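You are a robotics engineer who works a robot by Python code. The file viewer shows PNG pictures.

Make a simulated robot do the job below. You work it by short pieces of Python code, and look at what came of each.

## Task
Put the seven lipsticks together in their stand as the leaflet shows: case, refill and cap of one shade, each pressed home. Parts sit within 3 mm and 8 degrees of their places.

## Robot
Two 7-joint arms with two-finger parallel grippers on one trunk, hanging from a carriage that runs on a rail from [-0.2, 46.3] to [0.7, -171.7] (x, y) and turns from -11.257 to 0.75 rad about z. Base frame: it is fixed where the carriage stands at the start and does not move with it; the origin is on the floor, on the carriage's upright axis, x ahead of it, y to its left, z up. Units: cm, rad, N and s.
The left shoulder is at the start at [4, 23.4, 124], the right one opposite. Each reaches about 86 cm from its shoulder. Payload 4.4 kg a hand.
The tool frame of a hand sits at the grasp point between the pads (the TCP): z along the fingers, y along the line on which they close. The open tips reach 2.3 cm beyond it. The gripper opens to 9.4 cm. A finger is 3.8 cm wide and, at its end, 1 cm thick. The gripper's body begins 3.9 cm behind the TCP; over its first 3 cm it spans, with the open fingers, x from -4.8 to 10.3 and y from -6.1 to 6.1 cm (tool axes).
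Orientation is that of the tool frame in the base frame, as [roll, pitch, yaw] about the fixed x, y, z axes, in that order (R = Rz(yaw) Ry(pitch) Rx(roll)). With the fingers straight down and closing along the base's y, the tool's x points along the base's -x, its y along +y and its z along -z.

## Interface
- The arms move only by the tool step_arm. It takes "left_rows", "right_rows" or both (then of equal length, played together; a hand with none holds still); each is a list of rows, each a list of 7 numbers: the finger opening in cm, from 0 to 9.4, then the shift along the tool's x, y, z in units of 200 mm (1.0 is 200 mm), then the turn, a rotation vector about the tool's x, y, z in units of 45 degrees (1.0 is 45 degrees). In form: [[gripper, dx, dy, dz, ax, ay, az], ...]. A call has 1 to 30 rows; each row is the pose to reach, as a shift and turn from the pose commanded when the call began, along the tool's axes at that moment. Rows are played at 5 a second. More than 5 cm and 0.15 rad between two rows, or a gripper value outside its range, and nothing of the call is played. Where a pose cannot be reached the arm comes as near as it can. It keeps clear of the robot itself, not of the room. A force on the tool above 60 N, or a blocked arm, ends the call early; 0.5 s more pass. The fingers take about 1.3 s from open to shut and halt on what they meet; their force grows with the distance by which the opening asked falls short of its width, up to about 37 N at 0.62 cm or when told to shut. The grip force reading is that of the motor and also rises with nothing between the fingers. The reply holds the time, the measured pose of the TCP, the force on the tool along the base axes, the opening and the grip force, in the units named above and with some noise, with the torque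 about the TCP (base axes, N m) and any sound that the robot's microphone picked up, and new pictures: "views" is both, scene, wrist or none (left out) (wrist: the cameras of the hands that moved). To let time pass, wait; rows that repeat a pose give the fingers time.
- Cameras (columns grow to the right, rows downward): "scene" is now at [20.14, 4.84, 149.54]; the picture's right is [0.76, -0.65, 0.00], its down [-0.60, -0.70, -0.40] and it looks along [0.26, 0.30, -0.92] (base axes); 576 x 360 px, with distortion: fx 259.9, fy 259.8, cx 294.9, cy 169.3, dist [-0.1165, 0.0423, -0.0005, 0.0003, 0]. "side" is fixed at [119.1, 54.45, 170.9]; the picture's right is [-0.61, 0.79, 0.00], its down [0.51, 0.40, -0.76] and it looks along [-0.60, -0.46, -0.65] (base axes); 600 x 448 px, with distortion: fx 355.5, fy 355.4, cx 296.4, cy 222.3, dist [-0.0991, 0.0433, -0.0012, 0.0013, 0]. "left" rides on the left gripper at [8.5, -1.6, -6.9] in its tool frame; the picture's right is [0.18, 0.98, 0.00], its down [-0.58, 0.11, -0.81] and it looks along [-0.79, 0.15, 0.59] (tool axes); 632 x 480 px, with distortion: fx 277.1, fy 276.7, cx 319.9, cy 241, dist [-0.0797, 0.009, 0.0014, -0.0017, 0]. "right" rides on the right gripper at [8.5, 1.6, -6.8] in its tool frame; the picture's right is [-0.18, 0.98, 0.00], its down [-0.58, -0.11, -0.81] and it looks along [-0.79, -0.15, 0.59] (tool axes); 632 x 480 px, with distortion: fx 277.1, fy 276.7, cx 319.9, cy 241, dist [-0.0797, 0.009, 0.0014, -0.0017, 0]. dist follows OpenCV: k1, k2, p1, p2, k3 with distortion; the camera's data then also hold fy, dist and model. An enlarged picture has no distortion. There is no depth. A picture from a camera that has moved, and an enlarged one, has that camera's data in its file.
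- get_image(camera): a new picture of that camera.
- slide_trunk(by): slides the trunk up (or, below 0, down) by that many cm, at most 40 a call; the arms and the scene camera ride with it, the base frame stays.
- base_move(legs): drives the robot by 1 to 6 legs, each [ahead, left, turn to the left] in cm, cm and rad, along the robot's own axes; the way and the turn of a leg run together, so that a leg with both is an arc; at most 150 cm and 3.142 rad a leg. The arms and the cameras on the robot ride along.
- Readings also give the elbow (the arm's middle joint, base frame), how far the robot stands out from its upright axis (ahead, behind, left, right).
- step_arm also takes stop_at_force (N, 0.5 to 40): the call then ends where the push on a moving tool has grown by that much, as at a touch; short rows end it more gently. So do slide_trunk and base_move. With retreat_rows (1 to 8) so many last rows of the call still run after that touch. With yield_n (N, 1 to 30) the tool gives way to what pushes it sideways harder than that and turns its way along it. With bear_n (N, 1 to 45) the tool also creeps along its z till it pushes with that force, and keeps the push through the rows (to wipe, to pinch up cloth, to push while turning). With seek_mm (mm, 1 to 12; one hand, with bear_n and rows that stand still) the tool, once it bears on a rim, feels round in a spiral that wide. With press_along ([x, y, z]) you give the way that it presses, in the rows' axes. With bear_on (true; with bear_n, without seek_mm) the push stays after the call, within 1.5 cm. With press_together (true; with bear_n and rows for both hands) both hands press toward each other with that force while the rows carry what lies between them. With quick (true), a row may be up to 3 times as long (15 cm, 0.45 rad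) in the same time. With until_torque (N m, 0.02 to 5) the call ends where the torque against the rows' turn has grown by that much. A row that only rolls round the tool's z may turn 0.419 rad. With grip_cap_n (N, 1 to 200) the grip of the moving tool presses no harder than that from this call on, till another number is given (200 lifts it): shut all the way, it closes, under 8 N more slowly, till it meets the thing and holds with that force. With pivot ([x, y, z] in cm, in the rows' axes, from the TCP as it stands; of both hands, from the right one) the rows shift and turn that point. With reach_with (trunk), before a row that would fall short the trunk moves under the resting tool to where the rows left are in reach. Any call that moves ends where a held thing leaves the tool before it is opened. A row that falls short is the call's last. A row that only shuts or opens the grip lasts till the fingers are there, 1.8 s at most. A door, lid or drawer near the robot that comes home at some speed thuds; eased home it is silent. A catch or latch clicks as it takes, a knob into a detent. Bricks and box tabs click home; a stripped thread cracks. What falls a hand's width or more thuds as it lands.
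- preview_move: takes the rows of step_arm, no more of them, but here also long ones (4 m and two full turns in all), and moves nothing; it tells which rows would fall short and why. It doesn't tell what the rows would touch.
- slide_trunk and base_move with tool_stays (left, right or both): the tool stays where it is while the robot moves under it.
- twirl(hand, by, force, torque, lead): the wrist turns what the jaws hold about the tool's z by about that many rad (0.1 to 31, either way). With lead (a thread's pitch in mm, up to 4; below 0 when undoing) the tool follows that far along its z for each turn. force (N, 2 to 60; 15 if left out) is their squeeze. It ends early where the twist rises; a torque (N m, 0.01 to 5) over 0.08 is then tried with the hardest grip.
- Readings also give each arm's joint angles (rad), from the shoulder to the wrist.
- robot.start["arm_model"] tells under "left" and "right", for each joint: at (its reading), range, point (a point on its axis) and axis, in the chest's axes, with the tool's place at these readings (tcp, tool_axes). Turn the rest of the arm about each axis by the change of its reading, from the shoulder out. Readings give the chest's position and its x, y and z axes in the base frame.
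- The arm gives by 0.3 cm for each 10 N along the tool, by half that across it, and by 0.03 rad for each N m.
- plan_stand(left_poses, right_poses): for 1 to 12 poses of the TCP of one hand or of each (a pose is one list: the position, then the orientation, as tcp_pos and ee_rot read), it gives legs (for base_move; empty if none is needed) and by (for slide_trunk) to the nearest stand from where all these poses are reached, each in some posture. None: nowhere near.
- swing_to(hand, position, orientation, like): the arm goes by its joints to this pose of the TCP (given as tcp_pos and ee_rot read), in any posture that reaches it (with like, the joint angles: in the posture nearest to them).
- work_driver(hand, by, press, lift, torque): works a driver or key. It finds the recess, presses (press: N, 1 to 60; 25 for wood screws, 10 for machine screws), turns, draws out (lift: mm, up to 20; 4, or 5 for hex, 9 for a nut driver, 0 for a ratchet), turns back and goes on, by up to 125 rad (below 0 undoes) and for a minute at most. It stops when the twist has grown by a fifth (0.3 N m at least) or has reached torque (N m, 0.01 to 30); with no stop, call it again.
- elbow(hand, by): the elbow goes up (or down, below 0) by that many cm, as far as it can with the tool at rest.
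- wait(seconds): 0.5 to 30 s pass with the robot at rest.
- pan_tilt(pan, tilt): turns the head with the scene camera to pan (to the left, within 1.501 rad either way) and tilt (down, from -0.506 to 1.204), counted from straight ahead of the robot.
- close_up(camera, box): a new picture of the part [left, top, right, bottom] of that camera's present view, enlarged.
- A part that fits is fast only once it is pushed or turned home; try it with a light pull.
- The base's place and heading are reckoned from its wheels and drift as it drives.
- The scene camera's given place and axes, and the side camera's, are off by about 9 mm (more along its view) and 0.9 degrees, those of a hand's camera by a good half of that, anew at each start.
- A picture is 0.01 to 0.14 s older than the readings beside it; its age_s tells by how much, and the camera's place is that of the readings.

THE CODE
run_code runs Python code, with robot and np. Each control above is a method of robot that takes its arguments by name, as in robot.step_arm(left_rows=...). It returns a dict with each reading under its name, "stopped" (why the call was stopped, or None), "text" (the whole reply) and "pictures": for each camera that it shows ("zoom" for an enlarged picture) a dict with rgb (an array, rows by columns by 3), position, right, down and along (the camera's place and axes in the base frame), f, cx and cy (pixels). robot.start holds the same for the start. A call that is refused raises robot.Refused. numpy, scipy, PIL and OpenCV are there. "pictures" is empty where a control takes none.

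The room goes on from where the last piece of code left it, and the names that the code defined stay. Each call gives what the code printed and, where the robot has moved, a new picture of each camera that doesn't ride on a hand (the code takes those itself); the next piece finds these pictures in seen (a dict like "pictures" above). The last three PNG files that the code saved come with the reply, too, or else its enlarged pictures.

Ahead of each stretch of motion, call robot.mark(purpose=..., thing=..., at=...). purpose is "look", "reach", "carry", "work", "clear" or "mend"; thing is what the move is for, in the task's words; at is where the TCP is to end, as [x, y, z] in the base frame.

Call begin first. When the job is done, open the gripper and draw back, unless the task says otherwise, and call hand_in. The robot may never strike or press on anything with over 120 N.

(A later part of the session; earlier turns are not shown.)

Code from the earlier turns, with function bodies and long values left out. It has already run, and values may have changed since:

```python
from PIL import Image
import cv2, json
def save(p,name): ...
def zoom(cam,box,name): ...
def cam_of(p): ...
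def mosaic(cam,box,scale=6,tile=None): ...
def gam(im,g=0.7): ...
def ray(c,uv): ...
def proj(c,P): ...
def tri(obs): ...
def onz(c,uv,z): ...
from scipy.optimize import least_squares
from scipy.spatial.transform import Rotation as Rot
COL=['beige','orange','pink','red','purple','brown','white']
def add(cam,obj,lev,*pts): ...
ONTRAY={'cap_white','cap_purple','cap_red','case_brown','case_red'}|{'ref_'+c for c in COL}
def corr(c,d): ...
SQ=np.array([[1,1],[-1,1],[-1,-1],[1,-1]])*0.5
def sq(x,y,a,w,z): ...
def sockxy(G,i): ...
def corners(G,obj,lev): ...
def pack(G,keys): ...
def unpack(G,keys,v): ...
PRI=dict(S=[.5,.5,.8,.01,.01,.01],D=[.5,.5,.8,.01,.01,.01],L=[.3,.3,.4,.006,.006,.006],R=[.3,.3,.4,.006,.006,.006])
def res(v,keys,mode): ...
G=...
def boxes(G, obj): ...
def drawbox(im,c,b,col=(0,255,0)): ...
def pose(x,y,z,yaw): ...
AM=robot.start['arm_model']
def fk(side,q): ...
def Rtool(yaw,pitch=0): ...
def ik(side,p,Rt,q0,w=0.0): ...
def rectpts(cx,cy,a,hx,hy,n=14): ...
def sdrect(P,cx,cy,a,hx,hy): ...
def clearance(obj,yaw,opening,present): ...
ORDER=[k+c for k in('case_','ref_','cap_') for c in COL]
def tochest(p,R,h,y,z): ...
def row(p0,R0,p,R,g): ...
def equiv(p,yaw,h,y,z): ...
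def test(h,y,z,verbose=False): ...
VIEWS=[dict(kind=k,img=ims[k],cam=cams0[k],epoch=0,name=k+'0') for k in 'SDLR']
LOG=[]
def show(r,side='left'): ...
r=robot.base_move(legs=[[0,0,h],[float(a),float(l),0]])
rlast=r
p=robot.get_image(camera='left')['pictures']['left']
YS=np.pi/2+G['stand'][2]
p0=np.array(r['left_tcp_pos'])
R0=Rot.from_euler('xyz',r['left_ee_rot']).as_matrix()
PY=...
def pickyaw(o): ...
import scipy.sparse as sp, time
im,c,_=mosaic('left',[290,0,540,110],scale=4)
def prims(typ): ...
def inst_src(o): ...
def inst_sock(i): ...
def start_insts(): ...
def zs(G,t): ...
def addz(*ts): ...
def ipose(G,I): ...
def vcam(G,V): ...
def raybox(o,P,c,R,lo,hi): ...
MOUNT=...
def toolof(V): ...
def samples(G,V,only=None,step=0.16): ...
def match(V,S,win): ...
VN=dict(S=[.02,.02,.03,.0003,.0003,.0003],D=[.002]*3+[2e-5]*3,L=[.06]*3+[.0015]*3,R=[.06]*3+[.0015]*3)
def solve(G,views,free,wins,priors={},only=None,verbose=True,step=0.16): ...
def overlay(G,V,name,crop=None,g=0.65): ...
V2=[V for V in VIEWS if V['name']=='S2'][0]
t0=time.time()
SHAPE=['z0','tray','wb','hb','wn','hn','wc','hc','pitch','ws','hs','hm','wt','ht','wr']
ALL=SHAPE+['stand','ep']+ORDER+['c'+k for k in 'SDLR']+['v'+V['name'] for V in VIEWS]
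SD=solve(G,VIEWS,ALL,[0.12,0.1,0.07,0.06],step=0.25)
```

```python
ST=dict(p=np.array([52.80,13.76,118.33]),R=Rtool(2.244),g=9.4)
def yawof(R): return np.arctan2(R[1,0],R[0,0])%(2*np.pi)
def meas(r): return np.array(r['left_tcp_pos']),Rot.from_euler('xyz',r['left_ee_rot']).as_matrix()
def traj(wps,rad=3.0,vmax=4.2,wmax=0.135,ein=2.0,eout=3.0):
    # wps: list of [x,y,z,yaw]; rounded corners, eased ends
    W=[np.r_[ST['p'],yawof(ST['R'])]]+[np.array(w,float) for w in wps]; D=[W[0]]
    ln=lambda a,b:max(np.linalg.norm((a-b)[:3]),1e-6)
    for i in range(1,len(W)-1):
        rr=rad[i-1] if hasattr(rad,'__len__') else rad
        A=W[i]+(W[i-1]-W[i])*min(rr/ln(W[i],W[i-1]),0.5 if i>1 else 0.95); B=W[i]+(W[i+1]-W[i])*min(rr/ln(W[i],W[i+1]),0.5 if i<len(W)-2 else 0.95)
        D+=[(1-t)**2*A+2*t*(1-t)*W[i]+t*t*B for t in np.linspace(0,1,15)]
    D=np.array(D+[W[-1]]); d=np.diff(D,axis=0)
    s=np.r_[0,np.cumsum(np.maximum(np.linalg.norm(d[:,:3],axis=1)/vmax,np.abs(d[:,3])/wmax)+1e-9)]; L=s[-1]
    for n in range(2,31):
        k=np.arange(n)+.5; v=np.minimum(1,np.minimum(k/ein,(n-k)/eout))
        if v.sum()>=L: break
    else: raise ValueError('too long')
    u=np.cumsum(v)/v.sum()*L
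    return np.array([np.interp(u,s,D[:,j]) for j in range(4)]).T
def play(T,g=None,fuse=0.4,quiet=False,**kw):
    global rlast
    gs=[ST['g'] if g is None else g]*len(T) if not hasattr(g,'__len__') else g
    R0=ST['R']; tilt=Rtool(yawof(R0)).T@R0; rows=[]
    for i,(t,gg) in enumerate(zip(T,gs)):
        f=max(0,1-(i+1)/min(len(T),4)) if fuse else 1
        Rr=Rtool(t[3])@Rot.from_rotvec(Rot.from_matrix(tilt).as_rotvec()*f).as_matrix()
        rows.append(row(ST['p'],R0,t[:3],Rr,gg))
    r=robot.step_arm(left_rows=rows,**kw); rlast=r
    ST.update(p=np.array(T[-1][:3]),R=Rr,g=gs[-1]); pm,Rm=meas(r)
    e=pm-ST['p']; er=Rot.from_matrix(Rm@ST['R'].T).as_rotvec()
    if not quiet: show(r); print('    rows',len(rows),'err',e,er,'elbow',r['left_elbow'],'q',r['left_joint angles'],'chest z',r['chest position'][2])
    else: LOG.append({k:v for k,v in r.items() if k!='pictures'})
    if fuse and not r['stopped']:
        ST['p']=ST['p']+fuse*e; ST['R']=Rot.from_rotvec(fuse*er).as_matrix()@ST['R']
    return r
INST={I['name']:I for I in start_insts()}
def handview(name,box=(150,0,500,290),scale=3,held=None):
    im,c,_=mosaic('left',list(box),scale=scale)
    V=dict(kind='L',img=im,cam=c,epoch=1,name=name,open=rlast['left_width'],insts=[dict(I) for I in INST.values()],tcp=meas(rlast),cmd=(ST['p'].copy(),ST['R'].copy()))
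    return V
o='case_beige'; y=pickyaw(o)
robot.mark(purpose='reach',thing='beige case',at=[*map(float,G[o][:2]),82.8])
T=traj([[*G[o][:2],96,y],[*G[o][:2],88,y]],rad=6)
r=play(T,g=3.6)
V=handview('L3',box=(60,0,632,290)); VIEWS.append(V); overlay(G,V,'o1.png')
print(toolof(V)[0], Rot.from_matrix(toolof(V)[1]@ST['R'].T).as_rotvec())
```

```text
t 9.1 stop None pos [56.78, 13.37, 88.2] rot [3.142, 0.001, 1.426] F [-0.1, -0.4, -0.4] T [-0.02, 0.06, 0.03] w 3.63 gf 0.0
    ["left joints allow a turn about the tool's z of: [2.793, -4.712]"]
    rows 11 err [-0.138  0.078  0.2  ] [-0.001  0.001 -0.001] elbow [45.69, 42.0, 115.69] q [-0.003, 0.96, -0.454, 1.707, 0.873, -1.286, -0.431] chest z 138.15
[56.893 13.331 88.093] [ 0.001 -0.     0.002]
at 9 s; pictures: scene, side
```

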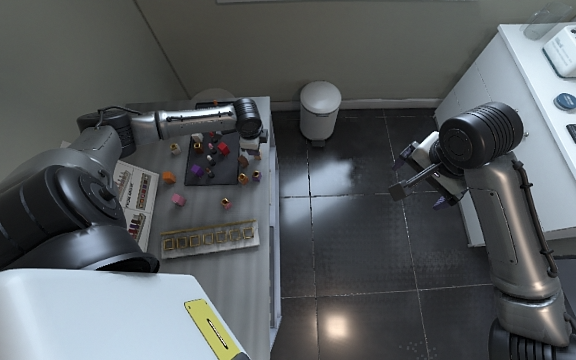

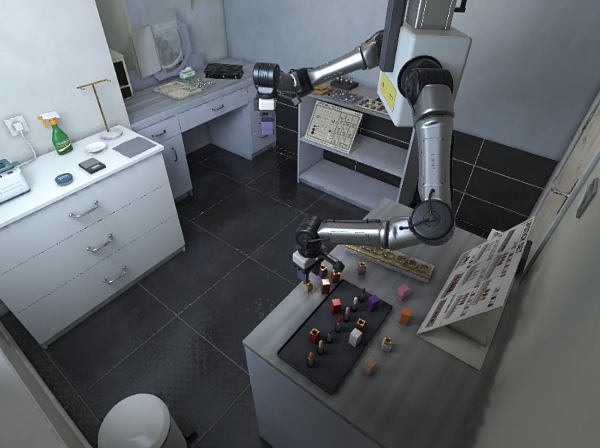

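View /workdir/runs/start0/o1.png

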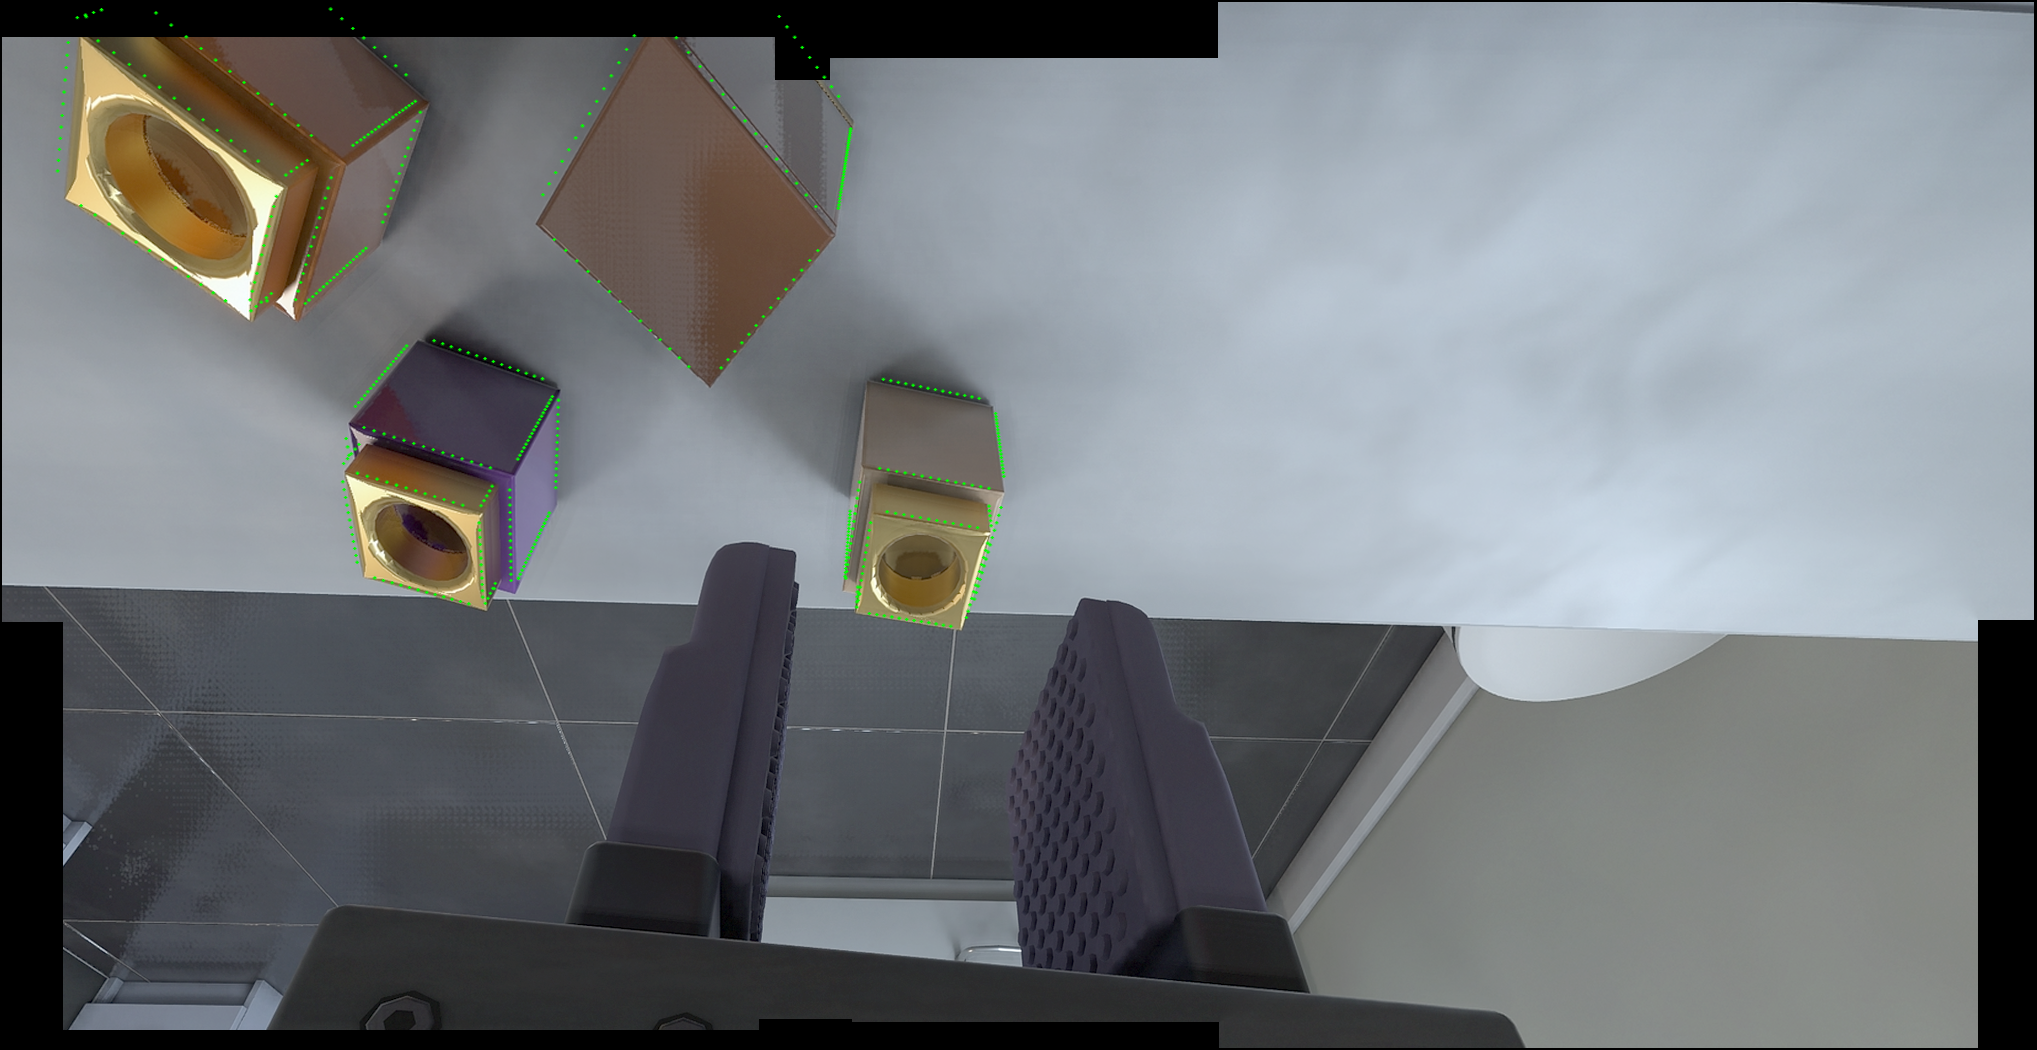

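```python
def overlay(G,V,name,crop=None,g=0.65,extra=None):
    im=gam(V['img'],g).copy()
    for s in samples(G,V):
        for u in s['uv']: cv2.circle(im,(int(round(u[0]*16)),int(round(u[1]*16))),20,(0,255,0),-1,cv2.LINE_AA,4)
    if extra is not None:
        for u in extra: cv2.circle(im,(int(round(u[0]*16)),int(round(u[1]*16))),32,(255,0,0),-1,cv2.LINE_AA,4)
    if crop: im=im[crop[1]:crop[3],crop[0]:crop[2]]
    s=min(1,1400/max(im.shape[:2]))
    if s<1: im=cv2.resize(im,None,fx=s,fy=s,interpolation=cv2.INTER_AREA)
    Image.fromarray(im).save(name)
def regview(V,wins=(0.25,0.15,0.08),only=None):
    nm='v'+V['name']; G[nm]=np.zeros(6)
    solve(G,[V],[nm],list(wins),priors={nm:(np.zeros(6),np.array([.2,.2,.2,.003,.003,.003]))},step=0.2,only=only); print(nm,G[nm])
regview(V)
def refit(extra=[]):
    global SD
    ALL=SHAPE+['stand','ep']+ORDER+['c'+k for k in 'SDLR']+['v'+V['name'] for V in VIEWS]+extra
    SD=solve(G,VIEWS,ALL,[0.07,0.06],step=0.25)
    for k in ['z0','stand','pitch','cL','case_beige','v'+VIEWS[-1]['name']]+extra: print(k,G[k],SD[k])
refit()
def fingerpts(V,g):
    pt,Rt=toolof(V); c=corr(V['cam'],G['cL'])
    P=np.array([[x,s*(g/2+t),z] for x,z in((1.9,2.3),(-1.9,2.3),(1.9,0),(1.9,-2)) for s in(-1,1) for t in (0,1)])
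    return proj(c,pt+P@Rt.T)
overlay(G,V,'o1.png',crop=(550,330,1350,1000),extra=fingerpts(V,3.62))
im,c,_=mosaic('left',[240,110,400,230],scale=6); Vf=dict(V,img=im,cam=c); overlay(G,Vf,'o2.png',extra=fingerpts(Vf,3.62),g=0.5)
```

```text
[('L3', 435, 0.85)]
vL3 [-0.004  0.055 -0.132  0.003  0.001  0.002]
[('S0', 2452, 0.28), ('D0', 2421, 0.34), ('L0', 1268, 0.34), ('R0', 1108, 0.39), ('L1', 1572, 0.29), ('R1', 1152, 0.38), ('S1', 2409, 0.27), ('S2', 2464, 0.28), ('L2', 402, 0.32), ('L3', 346, 0.6)]
z0 [78.902] [0.216]
stand [27.796 28.066  0.126] [0.1   0.11  0.003]
pitch [4.206] [0.007]
cL [-0.186  0.554  0.19   0.007 -0.002  0.002] [0.086 0.17  0.144 0.001 0.002 0.002]
case_beige [56.846 13.276 -0.145] [0.082 0.083 0.004]
vL3 [-0.001  0.015 -0.038  0.001  0.     0.001] [0.054 0.049 0.05  0.001 0.001 0.001]
at 9 s; pictures: o1.png, o2.png
```

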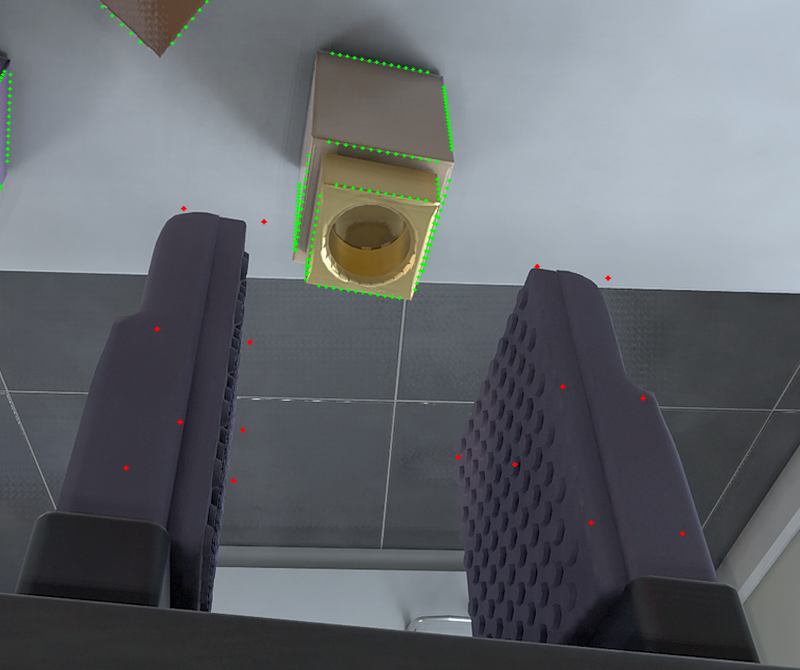

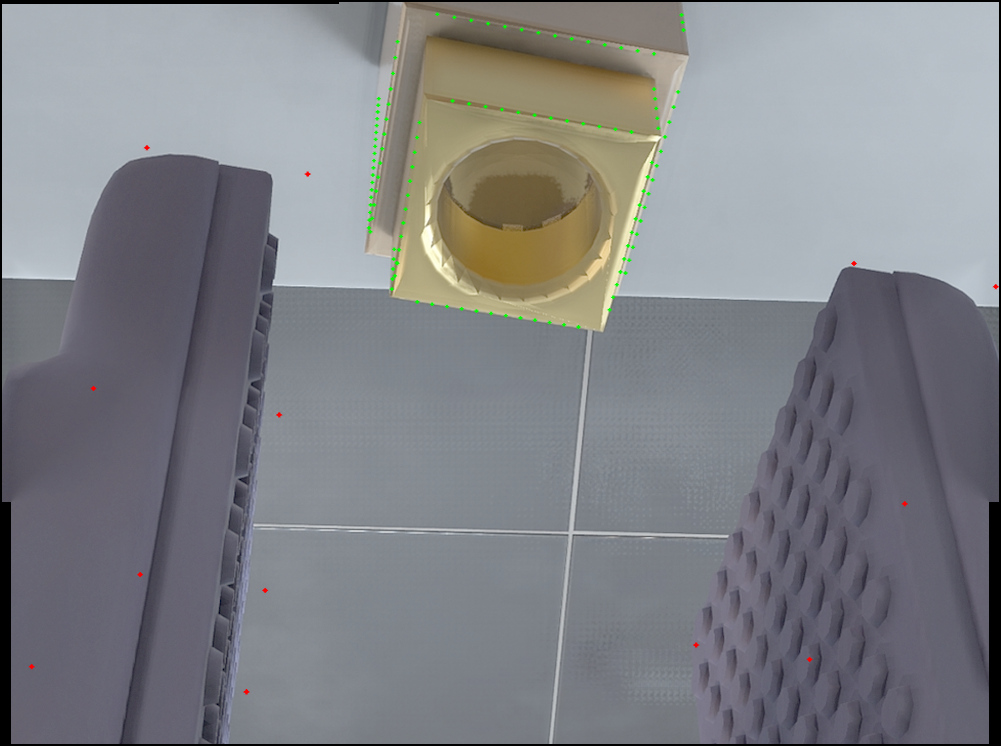

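```python
CLPRI=(np.array([-0.05,0,0,0,0,0]),np.array([.04,.3,.4,.006,.006,.006]))
def refit(extra=[],pri={}):
    global SD
    ALL=SHAPE+['stand','ep']+ORDER+['c'+k for k in 'SDLR']+['v'+V['name'] for V in VIEWS]+extra
    SD=solve(G,VIEWS,ALL,[0.07,0.06],step=0.25,priors=dict(cL=CLPRI,**pri))
    for k in ['z0','stand','pitch','cL','case_beige','v'+VIEWS[-1]['name']]+extra: print(k,G[k],SD[k])
refit()
o='case_beige'; y=pickyaw(o); zg=G['z0'][0]+1.55+2.3
T=traj([[*G[o][:2],zg+2.5,y],[*G[o][:2],zg,y]],vmax=2.0,ein=1.5,eout=2)
T=np.r_[T,T[-1:]]
r=play(T,g=[3.6]*(len(T)-1)+[1.6])
V=handview('L4',box=(200,60,450,290),scale=4); overlay(G,V,'o1.png')
print(toolof(V)[0])
```

```text
[('S0', 2455, 0.28), ('D0', 2423, 0.34), ('L0', 1213, 0.33), ('R0', 1107, 0.39), ('L1', 1544, 0.29), ('R1', 1151, 0.38), ('S1', 2411, 0.27), ('S2', 2465, 0.28), ('L2', 402, 0.33), ('L3', 346, 0.62)]
z0 [78.899] [0.216]
stand [27.873 28.139  0.126] [0.08  0.097 0.003]
pitch [4.207] [0.007]
cL [-0.077  0.553  0.184  0.007 -0.003  0.003] [0.037 0.17  0.144 0.001 0.002 0.002]
case_beige [56.918 13.322 -0.146] [0.062 0.078 0.004]
vL3 [-0.027 -0.009 -0.067  0.001  0.     0.001] [0.052 0.046 0.046 0.001 0.001 0.001]
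t 11.8 stop None pos [56.96, 13.32, 82.85] rot [3.142, -0.001, 1.426] F [0.2, 0.5, 0.0] T [-0.04, 0.02, 0.03] w 2.36 gf 36.4
    ["left joints allow a turn about the tool's z of: [2.793, -4.712]"]
    rows 6 err [ 0.042 -0.002  0.101] [0.001 0.    0.001] elbow [44.54, 40.33, 113.0] q [0.023, 0.873, -0.501, 1.545, 0.822, -1.199, -0.501] chest z 138.15
[57.13  13.304 82.625]
at 12 s; pictures: scene, side, o1.png
```

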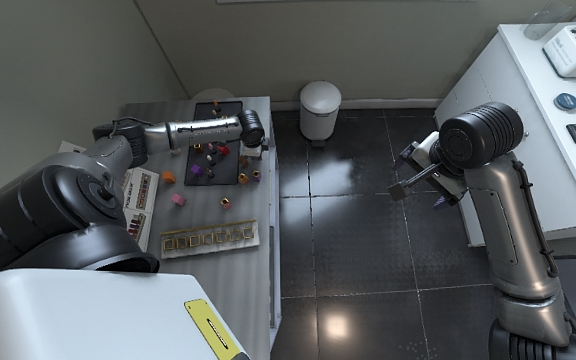

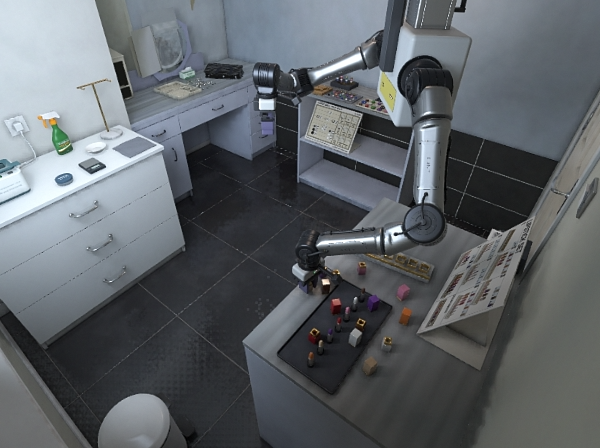

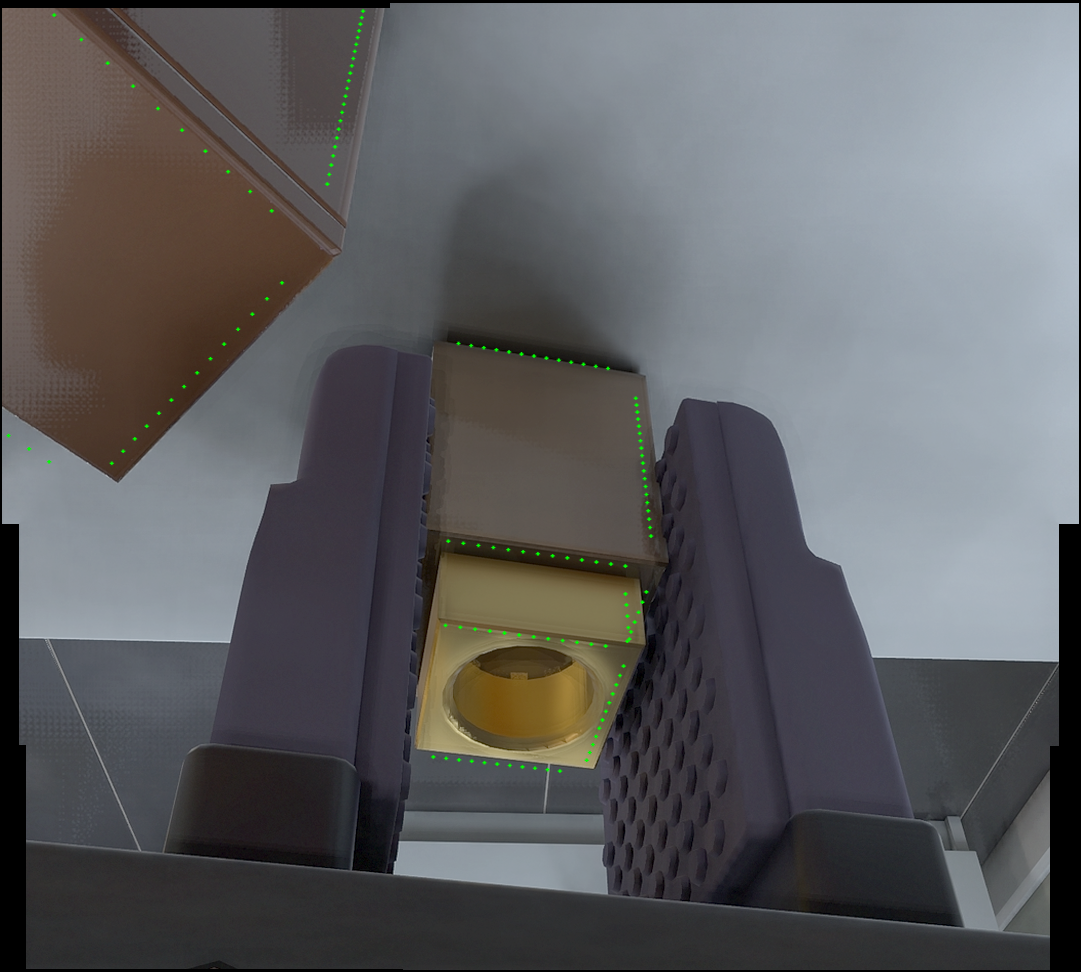

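```python
def camfrom(p,R,c):
    m,Rm=MOUNT['L']; c=dict(c); c['pos']=p+R@m; c['R']=Rm@R.T; return c
U_,_,Vt_=np.linalg.svd(MOUNT['L'][1]); MOUNT['L']=(MOUNT['L'][0],U_@Vt_)
def handview(name,box=(150,0,500,290),scale=3,fuse=0.25):
    im,c,_=mosaic('left',list(box),scale=scale)
    V=dict(kind='L',img=im,cam=c,epoch=1,name=name,open=rlast['left_width'],insts=[dict(I) for I in INST.values()],tcp=meas(rlast),rep=c)
    pt,Rt=toolof(V); V['dcam']=np.r_[ST['R'].T@(pt-ST['p']),Rot.from_matrix(ST['R'].T@Rt).as_rotvec()]
    ST['p']=ST['p']+fuse*(pt-ST['p']); ST['R']=ST['R']@Rot.from_rotvec(fuse*V['dcam'][3:]).as_matrix()
    V['cam']=camfrom(ST['p'],ST['R'],c); V['vn']=[.05]*3+[.001]*3; V['cmd']=(ST['p'].copy(),ST['R'].copy())
    return V
RT0=Rtool(0.0)
def heldview(V,typ,key,init,zinit):
    # pseudo view: tool at the origin, yaw 0, pointing down; world x = tool x, world y = -tool y
    W=dict(kind='L',img=V['img'],cam=camfrom(np.zeros(3),RT0,V['cam']),epoch=1,name=V['name']+'h',open=V['open'],vn=[1e-4]*3+[1e-6]*3)
    G[key]=np.array(init,float); G[key+'z']=np.array([zinit],float)
    W['insts']=[dict(name='held',typ=typ,key=key,k=0,z={key+'z':1})]
    return W
V['cam']=camfrom(ST['p'],ST['R'],V['cam']); V['vn']=[.05]*3+[.001]*3
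W=heldview(V,'case','h0',[0,0,0],-3.87)
sd=solve(G,[W],['h0','h0z'],[0.15,0.1,0.06,0.04],priors={'h0z':(np.array([-3.87]),np.array([.2]))},step=0.1)
print(G['h0'],G['h0z'],sd)
overlay(G,W,'o1.png')
```

```text
[('L4h', 122, 0.82)]
[-0.16   0.02  -0.007] [-3.942] {'h0': array([0.02 , 0.01 , 0.008]), 'h0z': array([0.023])}
at 12 s; pictures: o1.png
```

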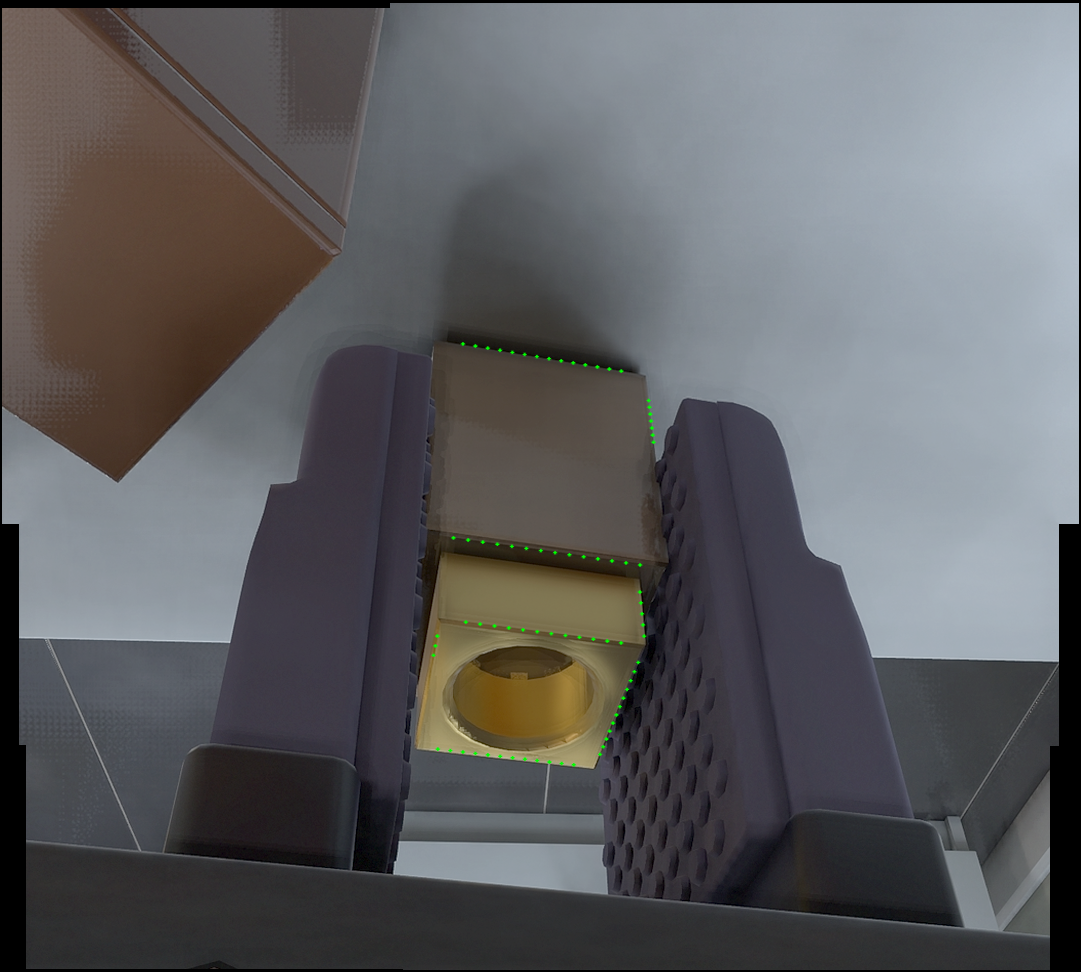

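```python
Rb=Rot.from_euler('z',-0.897).as_matrix(); pb=np.array([-0.05,14.0,138.05])
def sim(q,poses):
    q=np.array(q,float); out=[]
    for p,R in poses:
        pc=Rb.T@(p-pb); Rc=Rb.T@R
        for it in range(8):
            P,Rr,pts,ax=fk('left',q); J=np.r_[np.cross(ax,P-pts).T,ax.T*20]
            e=np.r_[pc-P,20*Rot.from_matrix(Rc@Rr.T).as_rotvec()]
            q=q+np.linalg.pinv(J)@e*0.7
        out.append((q.copy(),Rb@fk('left',q)[2][3]+pb))
    return out
a=np.array([52.8,13.76,118.3,2.244]);b=np.array([56.9,13.3,88,1.426])
o_=sim([0.033,1.112,0.141,2.311,1.326,-2.0,0.661],[((a+(b-a)*t)[:3],Rtool((a+(b-a)*t)[3])) for t in np.linspace(0,1,20)]); print(o_[-1])
YS=np.pi/2+G['stand'][2]; s=sockxy(G,0)
T=traj([[*ST['p'][:2],90.5,yawof(ST['R'])],[*s[:2],90.5,YS],[*s[:2],86.4,YS]],rad=[4.5,3.5])
for t,(q,e) in zip(T,sim(rlast['left_joint angles'],[(t[:3],Rtool(t[3])) for t in T])): print(t,q,e)
```

```text
(array([-0.045,  0.897, -0.355,  1.702,  0.827, -1.339, -0.487]), array([ 44.249,  41.909, 113.738]))
[56.935 13.321 83.786  1.425] [ 0.017  0.888 -0.494  1.577  0.83  -1.214 -0.489] [ 44.725  40.565 113.336]
[56.904 13.349 86.776  1.425] [ 0.002  0.939 -0.468  1.668  0.859 -1.262 -0.451] [ 45.502  41.622 114.813]
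[55.416 14.677 90.01   1.439] [-0.075  1.02  -0.421  1.811  0.888 -1.287 -0.364] [ 45.988  43.99  117.224]
[52.492 17.285 90.5    1.465] [-0.213  1.083 -0.382  1.924  0.87  -1.237 -0.261] [ 45.501  46.652 119.275]
[49.516 19.94  90.5    1.491] [-0.359  1.134 -0.346  2.014  0.829 -1.172 -0.157] [ 44.973  48.848 121.299]
[46.54  22.596 90.5    1.517] [-0.512  1.18  -0.308  2.093  0.767 -1.103 -0.048] [ 44.528  50.644 123.393]
[43.564 25.251 90.5    1.544] [-0.672  1.215 -0.267  2.159  0.683 -1.037  0.065] [ 44.067  52.102 125.359]
[40.588 27.906 90.5    1.57 ] [-0.836  1.232 -0.222  2.214  0.578 -0.98   0.175] [ 43.39   53.389 127.003]
[37.612 30.562 90.5    1.596] [-0.994  1.222 -0.176  2.255  0.459 -0.938  0.27 ] [ 42.215  54.743 128.229]
[34.636 33.217 90.5    1.623] [-1.137  1.184 -0.138  2.282  0.338 -0.905  0.337] [ 40.338  56.31  129.141]
[31.66  35.872 90.5    1.649] [-1.256  1.123 -0.114  2.294  0.222 -0.872  0.378] [ 37.797  58.004 129.979]
[28.684 38.528 90.489  1.675] [-1.354  1.046 -0.105  2.291  0.113 -0.832  0.402] [ 34.79   59.621 130.921]
[26.605 40.382 88.996  1.694] [-1.353  0.972 -0.147  2.235  0.047 -0.787  0.395] [ 32.072  60.504 130.388]
[26.295 40.659 87.065  1.696] [-1.29   0.942 -0.197  2.174  0.046 -0.767  0.374] [ 31.169  60.417 128.864]
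[26.293 40.661 86.4    1.696] [-1.267  0.933 -0.213  2.153  0.049 -0.762  0.366] [ 30.966  60.326 128.307]
at 12 s; pictures: none, as the robot has not moved
```

```python
pd=robot.get_image(camera='side')['pictures']['side']; cDf=corr(cam_of(pd),G['cD'])
cSf=corr(cam_of(robot.start['pictures']['scene']),G['cS'])
def rayd(c,uv):
    K=np.array([[c['f'],0,c['cx']],[0,c['fy'],c['cy']],[0,0,1]]); u=cv2.undistortPoints(np.array([[uv]],float),K,c['dist'])[0,0]; return (c['cx']+u[0]*c['f'],c['cy']+u[1]*c['fy'])
cS1=dict(cSf,pos=cSf['pos']+[0,0,13.94])
print('plate',tri([(cS1,rayd(cS1,(90,50))),(cDf,rayd(cDf,(588,197)))]),tri([(cS1,rayd(cS1,(90,50))),(cSf,rayd(cSf,(50,8)))]))
def ony(c,uv,y): d=ray(c,rayd(c,uv)); return c['pos']+d*(y-c['pos'][1])/d[1]
print('door frame',ony(cS1,(0,100),70.2),ony(cS1,(50,135),70.2),ony(cSf,(0,97),70.2),ony(cSf,(45,125),70.2))
rg=np.array(AM['left']['range'])
for i,z in((0,86.4),(0,94),(3,86.4),(6,86.4)):
    s=sockxy(G,i); pc=Rb.T@(np.r_[s[:2],z]-pb); Rc=Rb.T@Rtool(YS); q=np.array([-1.1,0.9,-0.3,2.15,0.2,-0.8,0.3]); print('socket',i,z)
    for q1 in(-1.15,-0.9,-0.6,-0.3,0,0.3):
        f=lambda x:(lambda P,R,*_:np.r_[P-pc,20*Rot.from_matrix(R@Rc.T).as_rotvec()])(*fk('left',np.r_[q1,x]))
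        so=least_squares(f,q[1:]); q=np.r_[q1,so.x]; print('  ',q,round(so.cost,4),Rb@fk('left',q)[2][3]+pb)
```

```text
plate (array([ 14.531,  72.463, 120.367]), [0.98, 0.98]) (array([ 11.943,  97.9  , 106.018]), [0.16, 0.16])
door frame [ -5.972  70.2   121.942] [ -7.289  70.2   109.215] [ -5.42   70.2   108.514] [-5.732 70.2   98.371]
socket 0 86.4
   [-1.15   1.112 -0.444  2.153 -0.088 -0.766  0.674] 0.0 [ 37.139  57.857 128.215]
   [-0.9    1.247 -0.79   2.153 -0.2   -0.793  0.936] 0.0 [ 41.97   54.713 127.625]
   [-0.6    1.307 -1.15   2.153 -0.262 -0.82   1.095] 0.0 [ 44.69   52.285 127.012]
   [-0.3    1.327 -1.494  2.153 -0.304 -0.845  1.208] 0.0 [ 46.487  50.307 126.447]
   [ 0.     1.32  -1.836  2.153 -0.338 -0.871  1.313] 0.0 [ 48.012  48.3   125.826]
   [ 0.3    1.282 -2.186  2.153 -0.374 -0.906  1.433] 0.0 [ 49.587  45.754 124.983]
socket 0 94
   [-1.15   1.444 -0.662  2.379 -0.317 -0.886  1.124] 0.0 [ 46.445  52.473 133.088]
   [-0.9    1.471 -0.933  2.379 -0.34  -0.9    1.178] 0.0 [ 47.375  51.487 132.736]
   [-0.6    1.486 -1.25   2.379 -0.357 -0.912  1.219] 0.0 [ 48.074  50.687 132.439]
   [-0.3    1.49  -1.563  2.378 -0.37  -0.922  1.252] 0.0 [ 48.617  50.025 132.187]
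   [ 0.     1.486 -1.877  2.378 -0.383 -0.933  1.284] 0.0 [ 49.138  49.355 131.926]
   [ 0.3    1.472 -2.193  2.378 -0.397 -0.946  1.324] 0.0 [ 49.747  48.521 131.593]
socket 3 86.4
   [-1.15   0.511 -0.     2.293  0.222 -0.985 -0.176] 10.0084 [ 17.267  59.229 121.855]
   [-0.9   -0.075  0.289  2.245  0.184 -1.359 -0.827] 0.0 [  2.132  45.747 112.447]
   [-0.6   -0.572  0.767  2.245  0.071 -1.444 -1.475] 0.0 [ -4.007  26.953 109.815]
   [-0.3   -0.742  1.14   2.245 -0.001 -1.455 -1.806] 0.0 [ -2.053  16.855 109.455]
   [ 0.    -0.799  1.493  2.245 -0.056 -1.448 -2.058] 0.0 [  1.643   9.923 109.681]
   [ 0.3   -0.778  1.843  2.245 -0.106 -1.429 -2.298] 0.0 [  6.706   4.413 110.287]
socket 6 86.4
   [-1.15   0.161 -0.     2.393  0.066 -0.896 -0.422] 92.8979 [  5.207  54.622 120.098]
   [-0.9    0.05  -0.     2.302  0.031 -1.192 -0.514] 25.6025 [  5.159  48.051 112.351]
   [-0.6    0.3   -0.187  2.192  0.135 -1.542 -0.226] 0.0 [ 17.882  45.935 106.643]
   [-0.3    0.814 -0.748  2.192  0.319 -1.392  0.406] 0.0 [ 37.233  46.156 111.328]
   [ 0.     0.953 -1.139  2.192  0.361 -1.303  0.662] 0.0 [ 44.148  42.495 114.046]
   [ 0.3    0.996 -1.504  2.192  0.378 -1.232  0.853] 0.0 [ 48.361  38.591 116.168]
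at 12 s; pictures: none, as the robot has not moved
```

```python
ZG=ST['p'][2]; HELD=dict(typ='case',off=np.array([-0.13,0.0]),dz=ZG-G['z0'][0],yaw=0.0)
del INST['case_beige']
def target(xy,yaw):
    # TCP xy that puts the held part's axis at xy
    c,s=np.cos(yaw),np.sin(yaw); return np.array(xy[:2])-np.array([[c,-s],[s,c]])@HELD['off']
s=sockxy(G,0); t=target(s,YS); zh=G['z0'][0]+G['hs'][0]+0.8+HELD['dz']
robot.mark(purpose='carry',thing='beige case',at=[*map(float,t),float(G['z0'][0]+G['hm'][0]+HELD['dz'])])
T=traj([[*ST['p'][:2],90.5,yawof(ST['R'])],[*t,90.5,YS],[*t,zh,YS]],rad=[4.5,3.5])
r=play(T)
V=handview('L5',box=(170,30,470,290),scale=4); print(V['dcam']); overlay(G,V,'o1.png')
```

```text
t 15.4 stop None pos [26.43, 41.16, 86.43] rot [3.141, 0.001, 1.695] F [-0.4, 0.0, -0.6] T [-0.02, -0.05, 0.02] w 2.36 gf 36.8
    ["left joints allow a turn about the tool's z of: [4.189, -2.269]"]
    rows 15 err [0.153 0.37  0.021] [-0.001 -0.001 -0.001] elbow [41.24, 55.49, 127.92] q [-0.976, 1.236, -0.707, 2.157, -0.19, -0.782, 0.902] chest z 137.92
[0.002 0.032 0.003 0.001 0.003 0.002]
at 15 s; pictures: scene, side, o1.png
```

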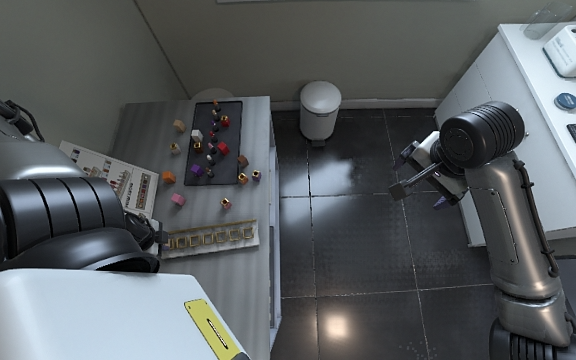

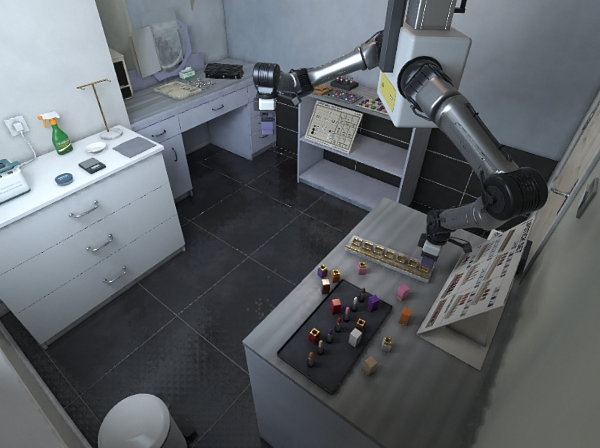

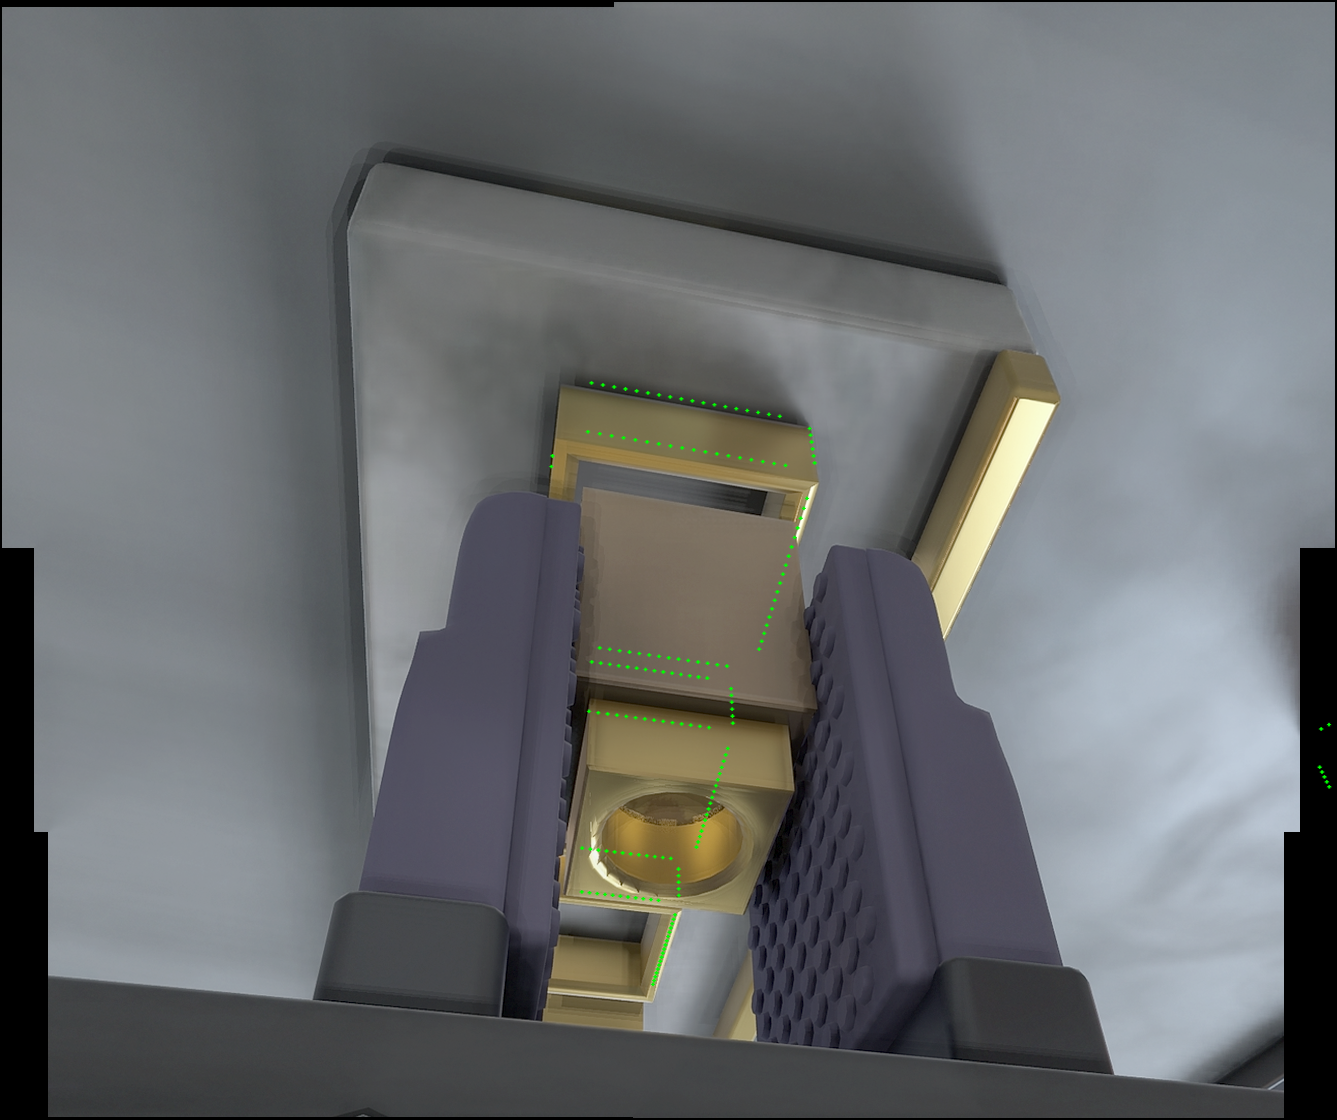

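```python
def addheld(V,p=None,R=None,skip=True):
    p=ST['p'] if p is None else p; R=ST['R'] if R is None else R
    y=yawof(R); P=p+R@np.array([HELD['off'][0],-HELD['off'][1],HELD['dz']]); k='H'+V['name']
    G[k]=np.array([P[0],P[1],y+HELD['yaw']]); G[k+'z']=np.array([P[2]])
    V['insts']=[I for I in V['insts'] if I['name']!='held']+[dict(name='held',typ=HELD['typ'],key=k,k=0,z={k+'z':1},skip=skip)]
def toolest(V):
    c=corr(V['cam'],G['v'+V['name']]); return toolof(dict(kind='L',cam=c))
def locate(V,sx=0.2,sz=0.04,wins=(0.25,0.15,0.08,0.05),held=True,only=None):
    # world-aligned tool shift: loose sideways, tight in height
    nm='v'+V['name']; base=V['cam']; G[nm]=np.zeros(6); p0,R0=toolof(V)
    G['tmpz']=np.zeros(1)
    for w in wins:
        if held: addheld(V,*toolest(V))
        M=match(V,samples(G,V,only,0.1),w); V['M']=M
        P=np.concatenate([np.c_[m['E'][:,:2]*G[m['wk']][0],zs(G,m['I']['z'])+zs(G,m['zl'])*(1-m['E'][:,2])+zs(G,m['zh'])*m['E'][:,2]]@Rot.from_euler('z',ipose(G,m['I'])[2]).as_matrix().T+[*ipose(G,m['I'])[:2],0] for m in M])
        obs,n,sig=[np.concatenate([m[k] for m in M]) for k in('obs','n','sig')]
        def cam(x): return camfrom(p0+x[:3],Rot.from_rotvec(x[3:]).as_matrix()@R0,base)
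        def rr(x): return ((proj(corr(cam(x),G['cL']),P)-obs)*n).sum(1)/sig
        ps=np.array([sx,sx,sz,.001,.001,.0015]); x=V.get('x',np.zeros(6)) if w!=wins[0] else np.zeros(6)
        for it in range(6):
            r_=rr(x); J=np.array([(rr(x+1e-5*e)-r_)/1e-5 for e in np.eye(6)]).T; wt=1/(1+(r_/max(1.5,w*25))**2)/6
            H=J.T@(J*wt[:,None])+np.diag(1/ps**2); x=x-np.linalg.solve(H,J.T@(wt*r_)+x/ps**2)
        V['x']=x; c=cam(x); G[nm]=np.r_[base['R']@(c['pos']-base['pos']),Rot.from_matrix(base['R']@c['R'].T).as_rotvec()]
    if held: addheld(V,*toolest(V))
    V['sd']=np.sqrt(np.diag(np.linalg.inv(H))); V['inl']=float(np.mean(np.abs(r_)<2)); V['n']=len(r_)
    print('  locate',V['name'],x,'sd',V['sd'][:3],'n',len(r_),'inl',round(V['inl'],2))
    return toolest(V)
pe,Re=locate(V); print(pe,yawof(Re),'case at',G['HL5'],'socket',sockxy(G,0))
overlay(G,V,'o1.png',crop=(300,250,1100,1100))
W=heldview(V,'case','h0',[-.13,0,0],-HELD['dz'])
sd=solve(G,[W],['h0','h0z'],[0.1,0.06,0.04],priors={'h0z':(np.array([-HELD['dz']]),np.array([.02]))},step=0.1); print(G['h0'],G['h0z'])
def sideview(name,P,half=(40,30)):
    u=proj(cDf,P)[0]; im,c,_=mosaic('side',[u[0]-50,u[1]-37.4,u[0]+50,u[1]+37.3],scale=6)
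    return dict(kind='D',img=im,cam=c,epoch=1,name=name,insts=[dict(I) for I in INST.values()])
Vd=sideview('Dx',np.r_[s[:2],83]); addheld(Vd,pe,Re,skip=False); G['vDx']=np.zeros(6)
def bigoverlay(V,name,P,half=90,sc=5):
    c=vcam(G,V); u=proj(c,P)[0]; M=np.array([[sc,0,-(u[0]-half)*sc],[0,sc,-(u[1]-half)*sc]])
    im=cv2.warpAffine(gam(V['img'],0.6),M,(2*half*sc,2*half*sc),flags=cv2.INTER_CUBIC)
    for s_ in samples(G,V,step=0.25):
        for q in s_['uv']@M[:,:2].T+M[:,2]: cv2.circle(im,(int(q[0]*16),int(q[1]*16)),24,(0,255,0) if s_['I']['name']!='held' else (255,0,0),-1,cv2.LINE_AA,4)
    Image.fromarray(im).save(name)
bigoverlay(Vd,'o2.png',np.r_[s[:2],83])
```

```text
locate L5 [-0.045  0.059 -0.028 -0.    -0.     0.   ] sd [0.011 0.012 0.021] n 122 inl 0.73
[26.3   40.998 86.388] 1.6952564223061177 case at [26.317 40.87   1.695] socket [26.293 40.661  0.126]
[('L5h', 113, 1.05)]
[-0.126  0.029 -0.004] [-3.907]
at 15 s; pictures: o1.png, o2.png
```

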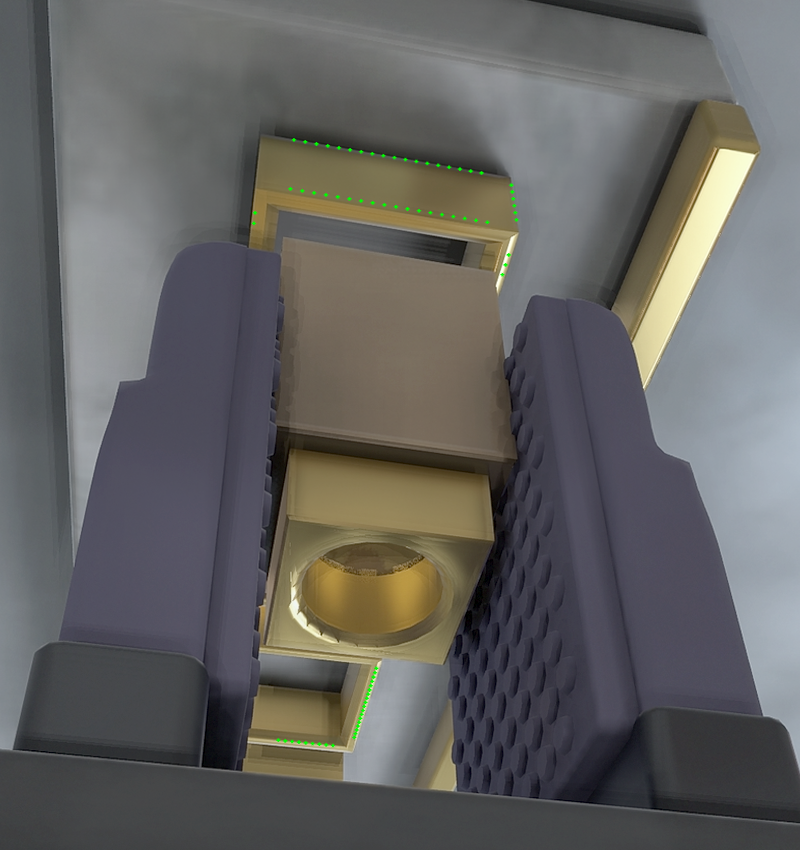

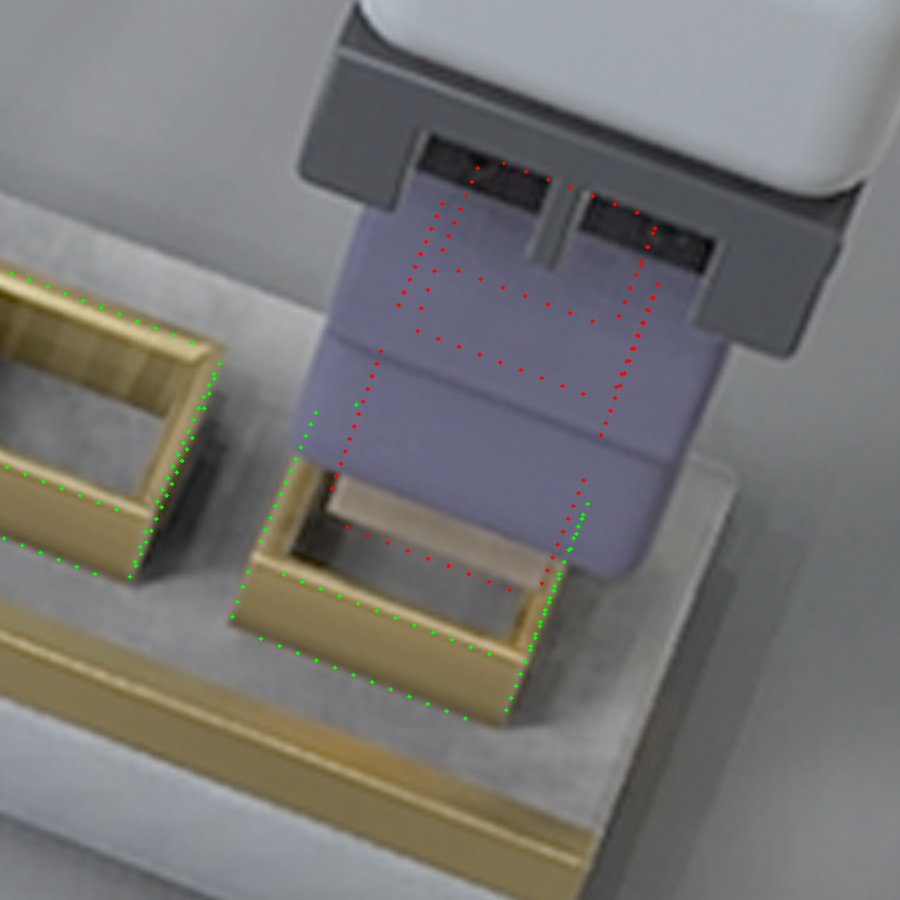

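```python
im,c,_=mosaic('left',[285,85,390,165],scale=6); V6=dict(V,img=im,cam=dict(V['cam'],f=c['f'],fy=c['fy'],cx=c['cx'],cy=c['cy'])); V6.pop('g',None)
im2=cv2.resize(gam(im,0.6),None,fx=2,fy=2,interpolation=cv2.INTER_CUBIC)
c6=vcam(G,V6)
for w,z,col in((G['ws'][0],G['hs'][0],(0,255,0)),(G['ws'][0],G['hm'][0],(0,255,255)),(2.44,G['hm'][0],(255,0,255)),(2.44,G['hs'][0],(255,0,0))):
    for u in proj(c6,sq(*sockxy(G,0),w,G['z0'][0]+z)): cv2.circle(im2,(int(u[0]*2+.5),int(u[1]*2+.5)),3,col,-1)
for u in proj(c6,sq(*G['HL5'],G['wb'][0],G['HL5z'][0])): cv2.circle(im2,(int(u[0]*2+.5),int(u[1]*2+.5)),3,(0,0,255),-1)
Image.fromarray(im2).save('o1.png')
Vd0=VIEWS[1]; bigoverlay(Vd0,'o2.png',np.r_[sockxy(G,0.5)[:2],81.5],half=80,sc=7)
bigoverlay(VIEWS[0],'o3.png',np.r_[sockxy(G,0.5)[:2],81.5],half=90,sc=6)
```

```text
at 15 s; pictures: o1.png, o2.png, o3.png
```

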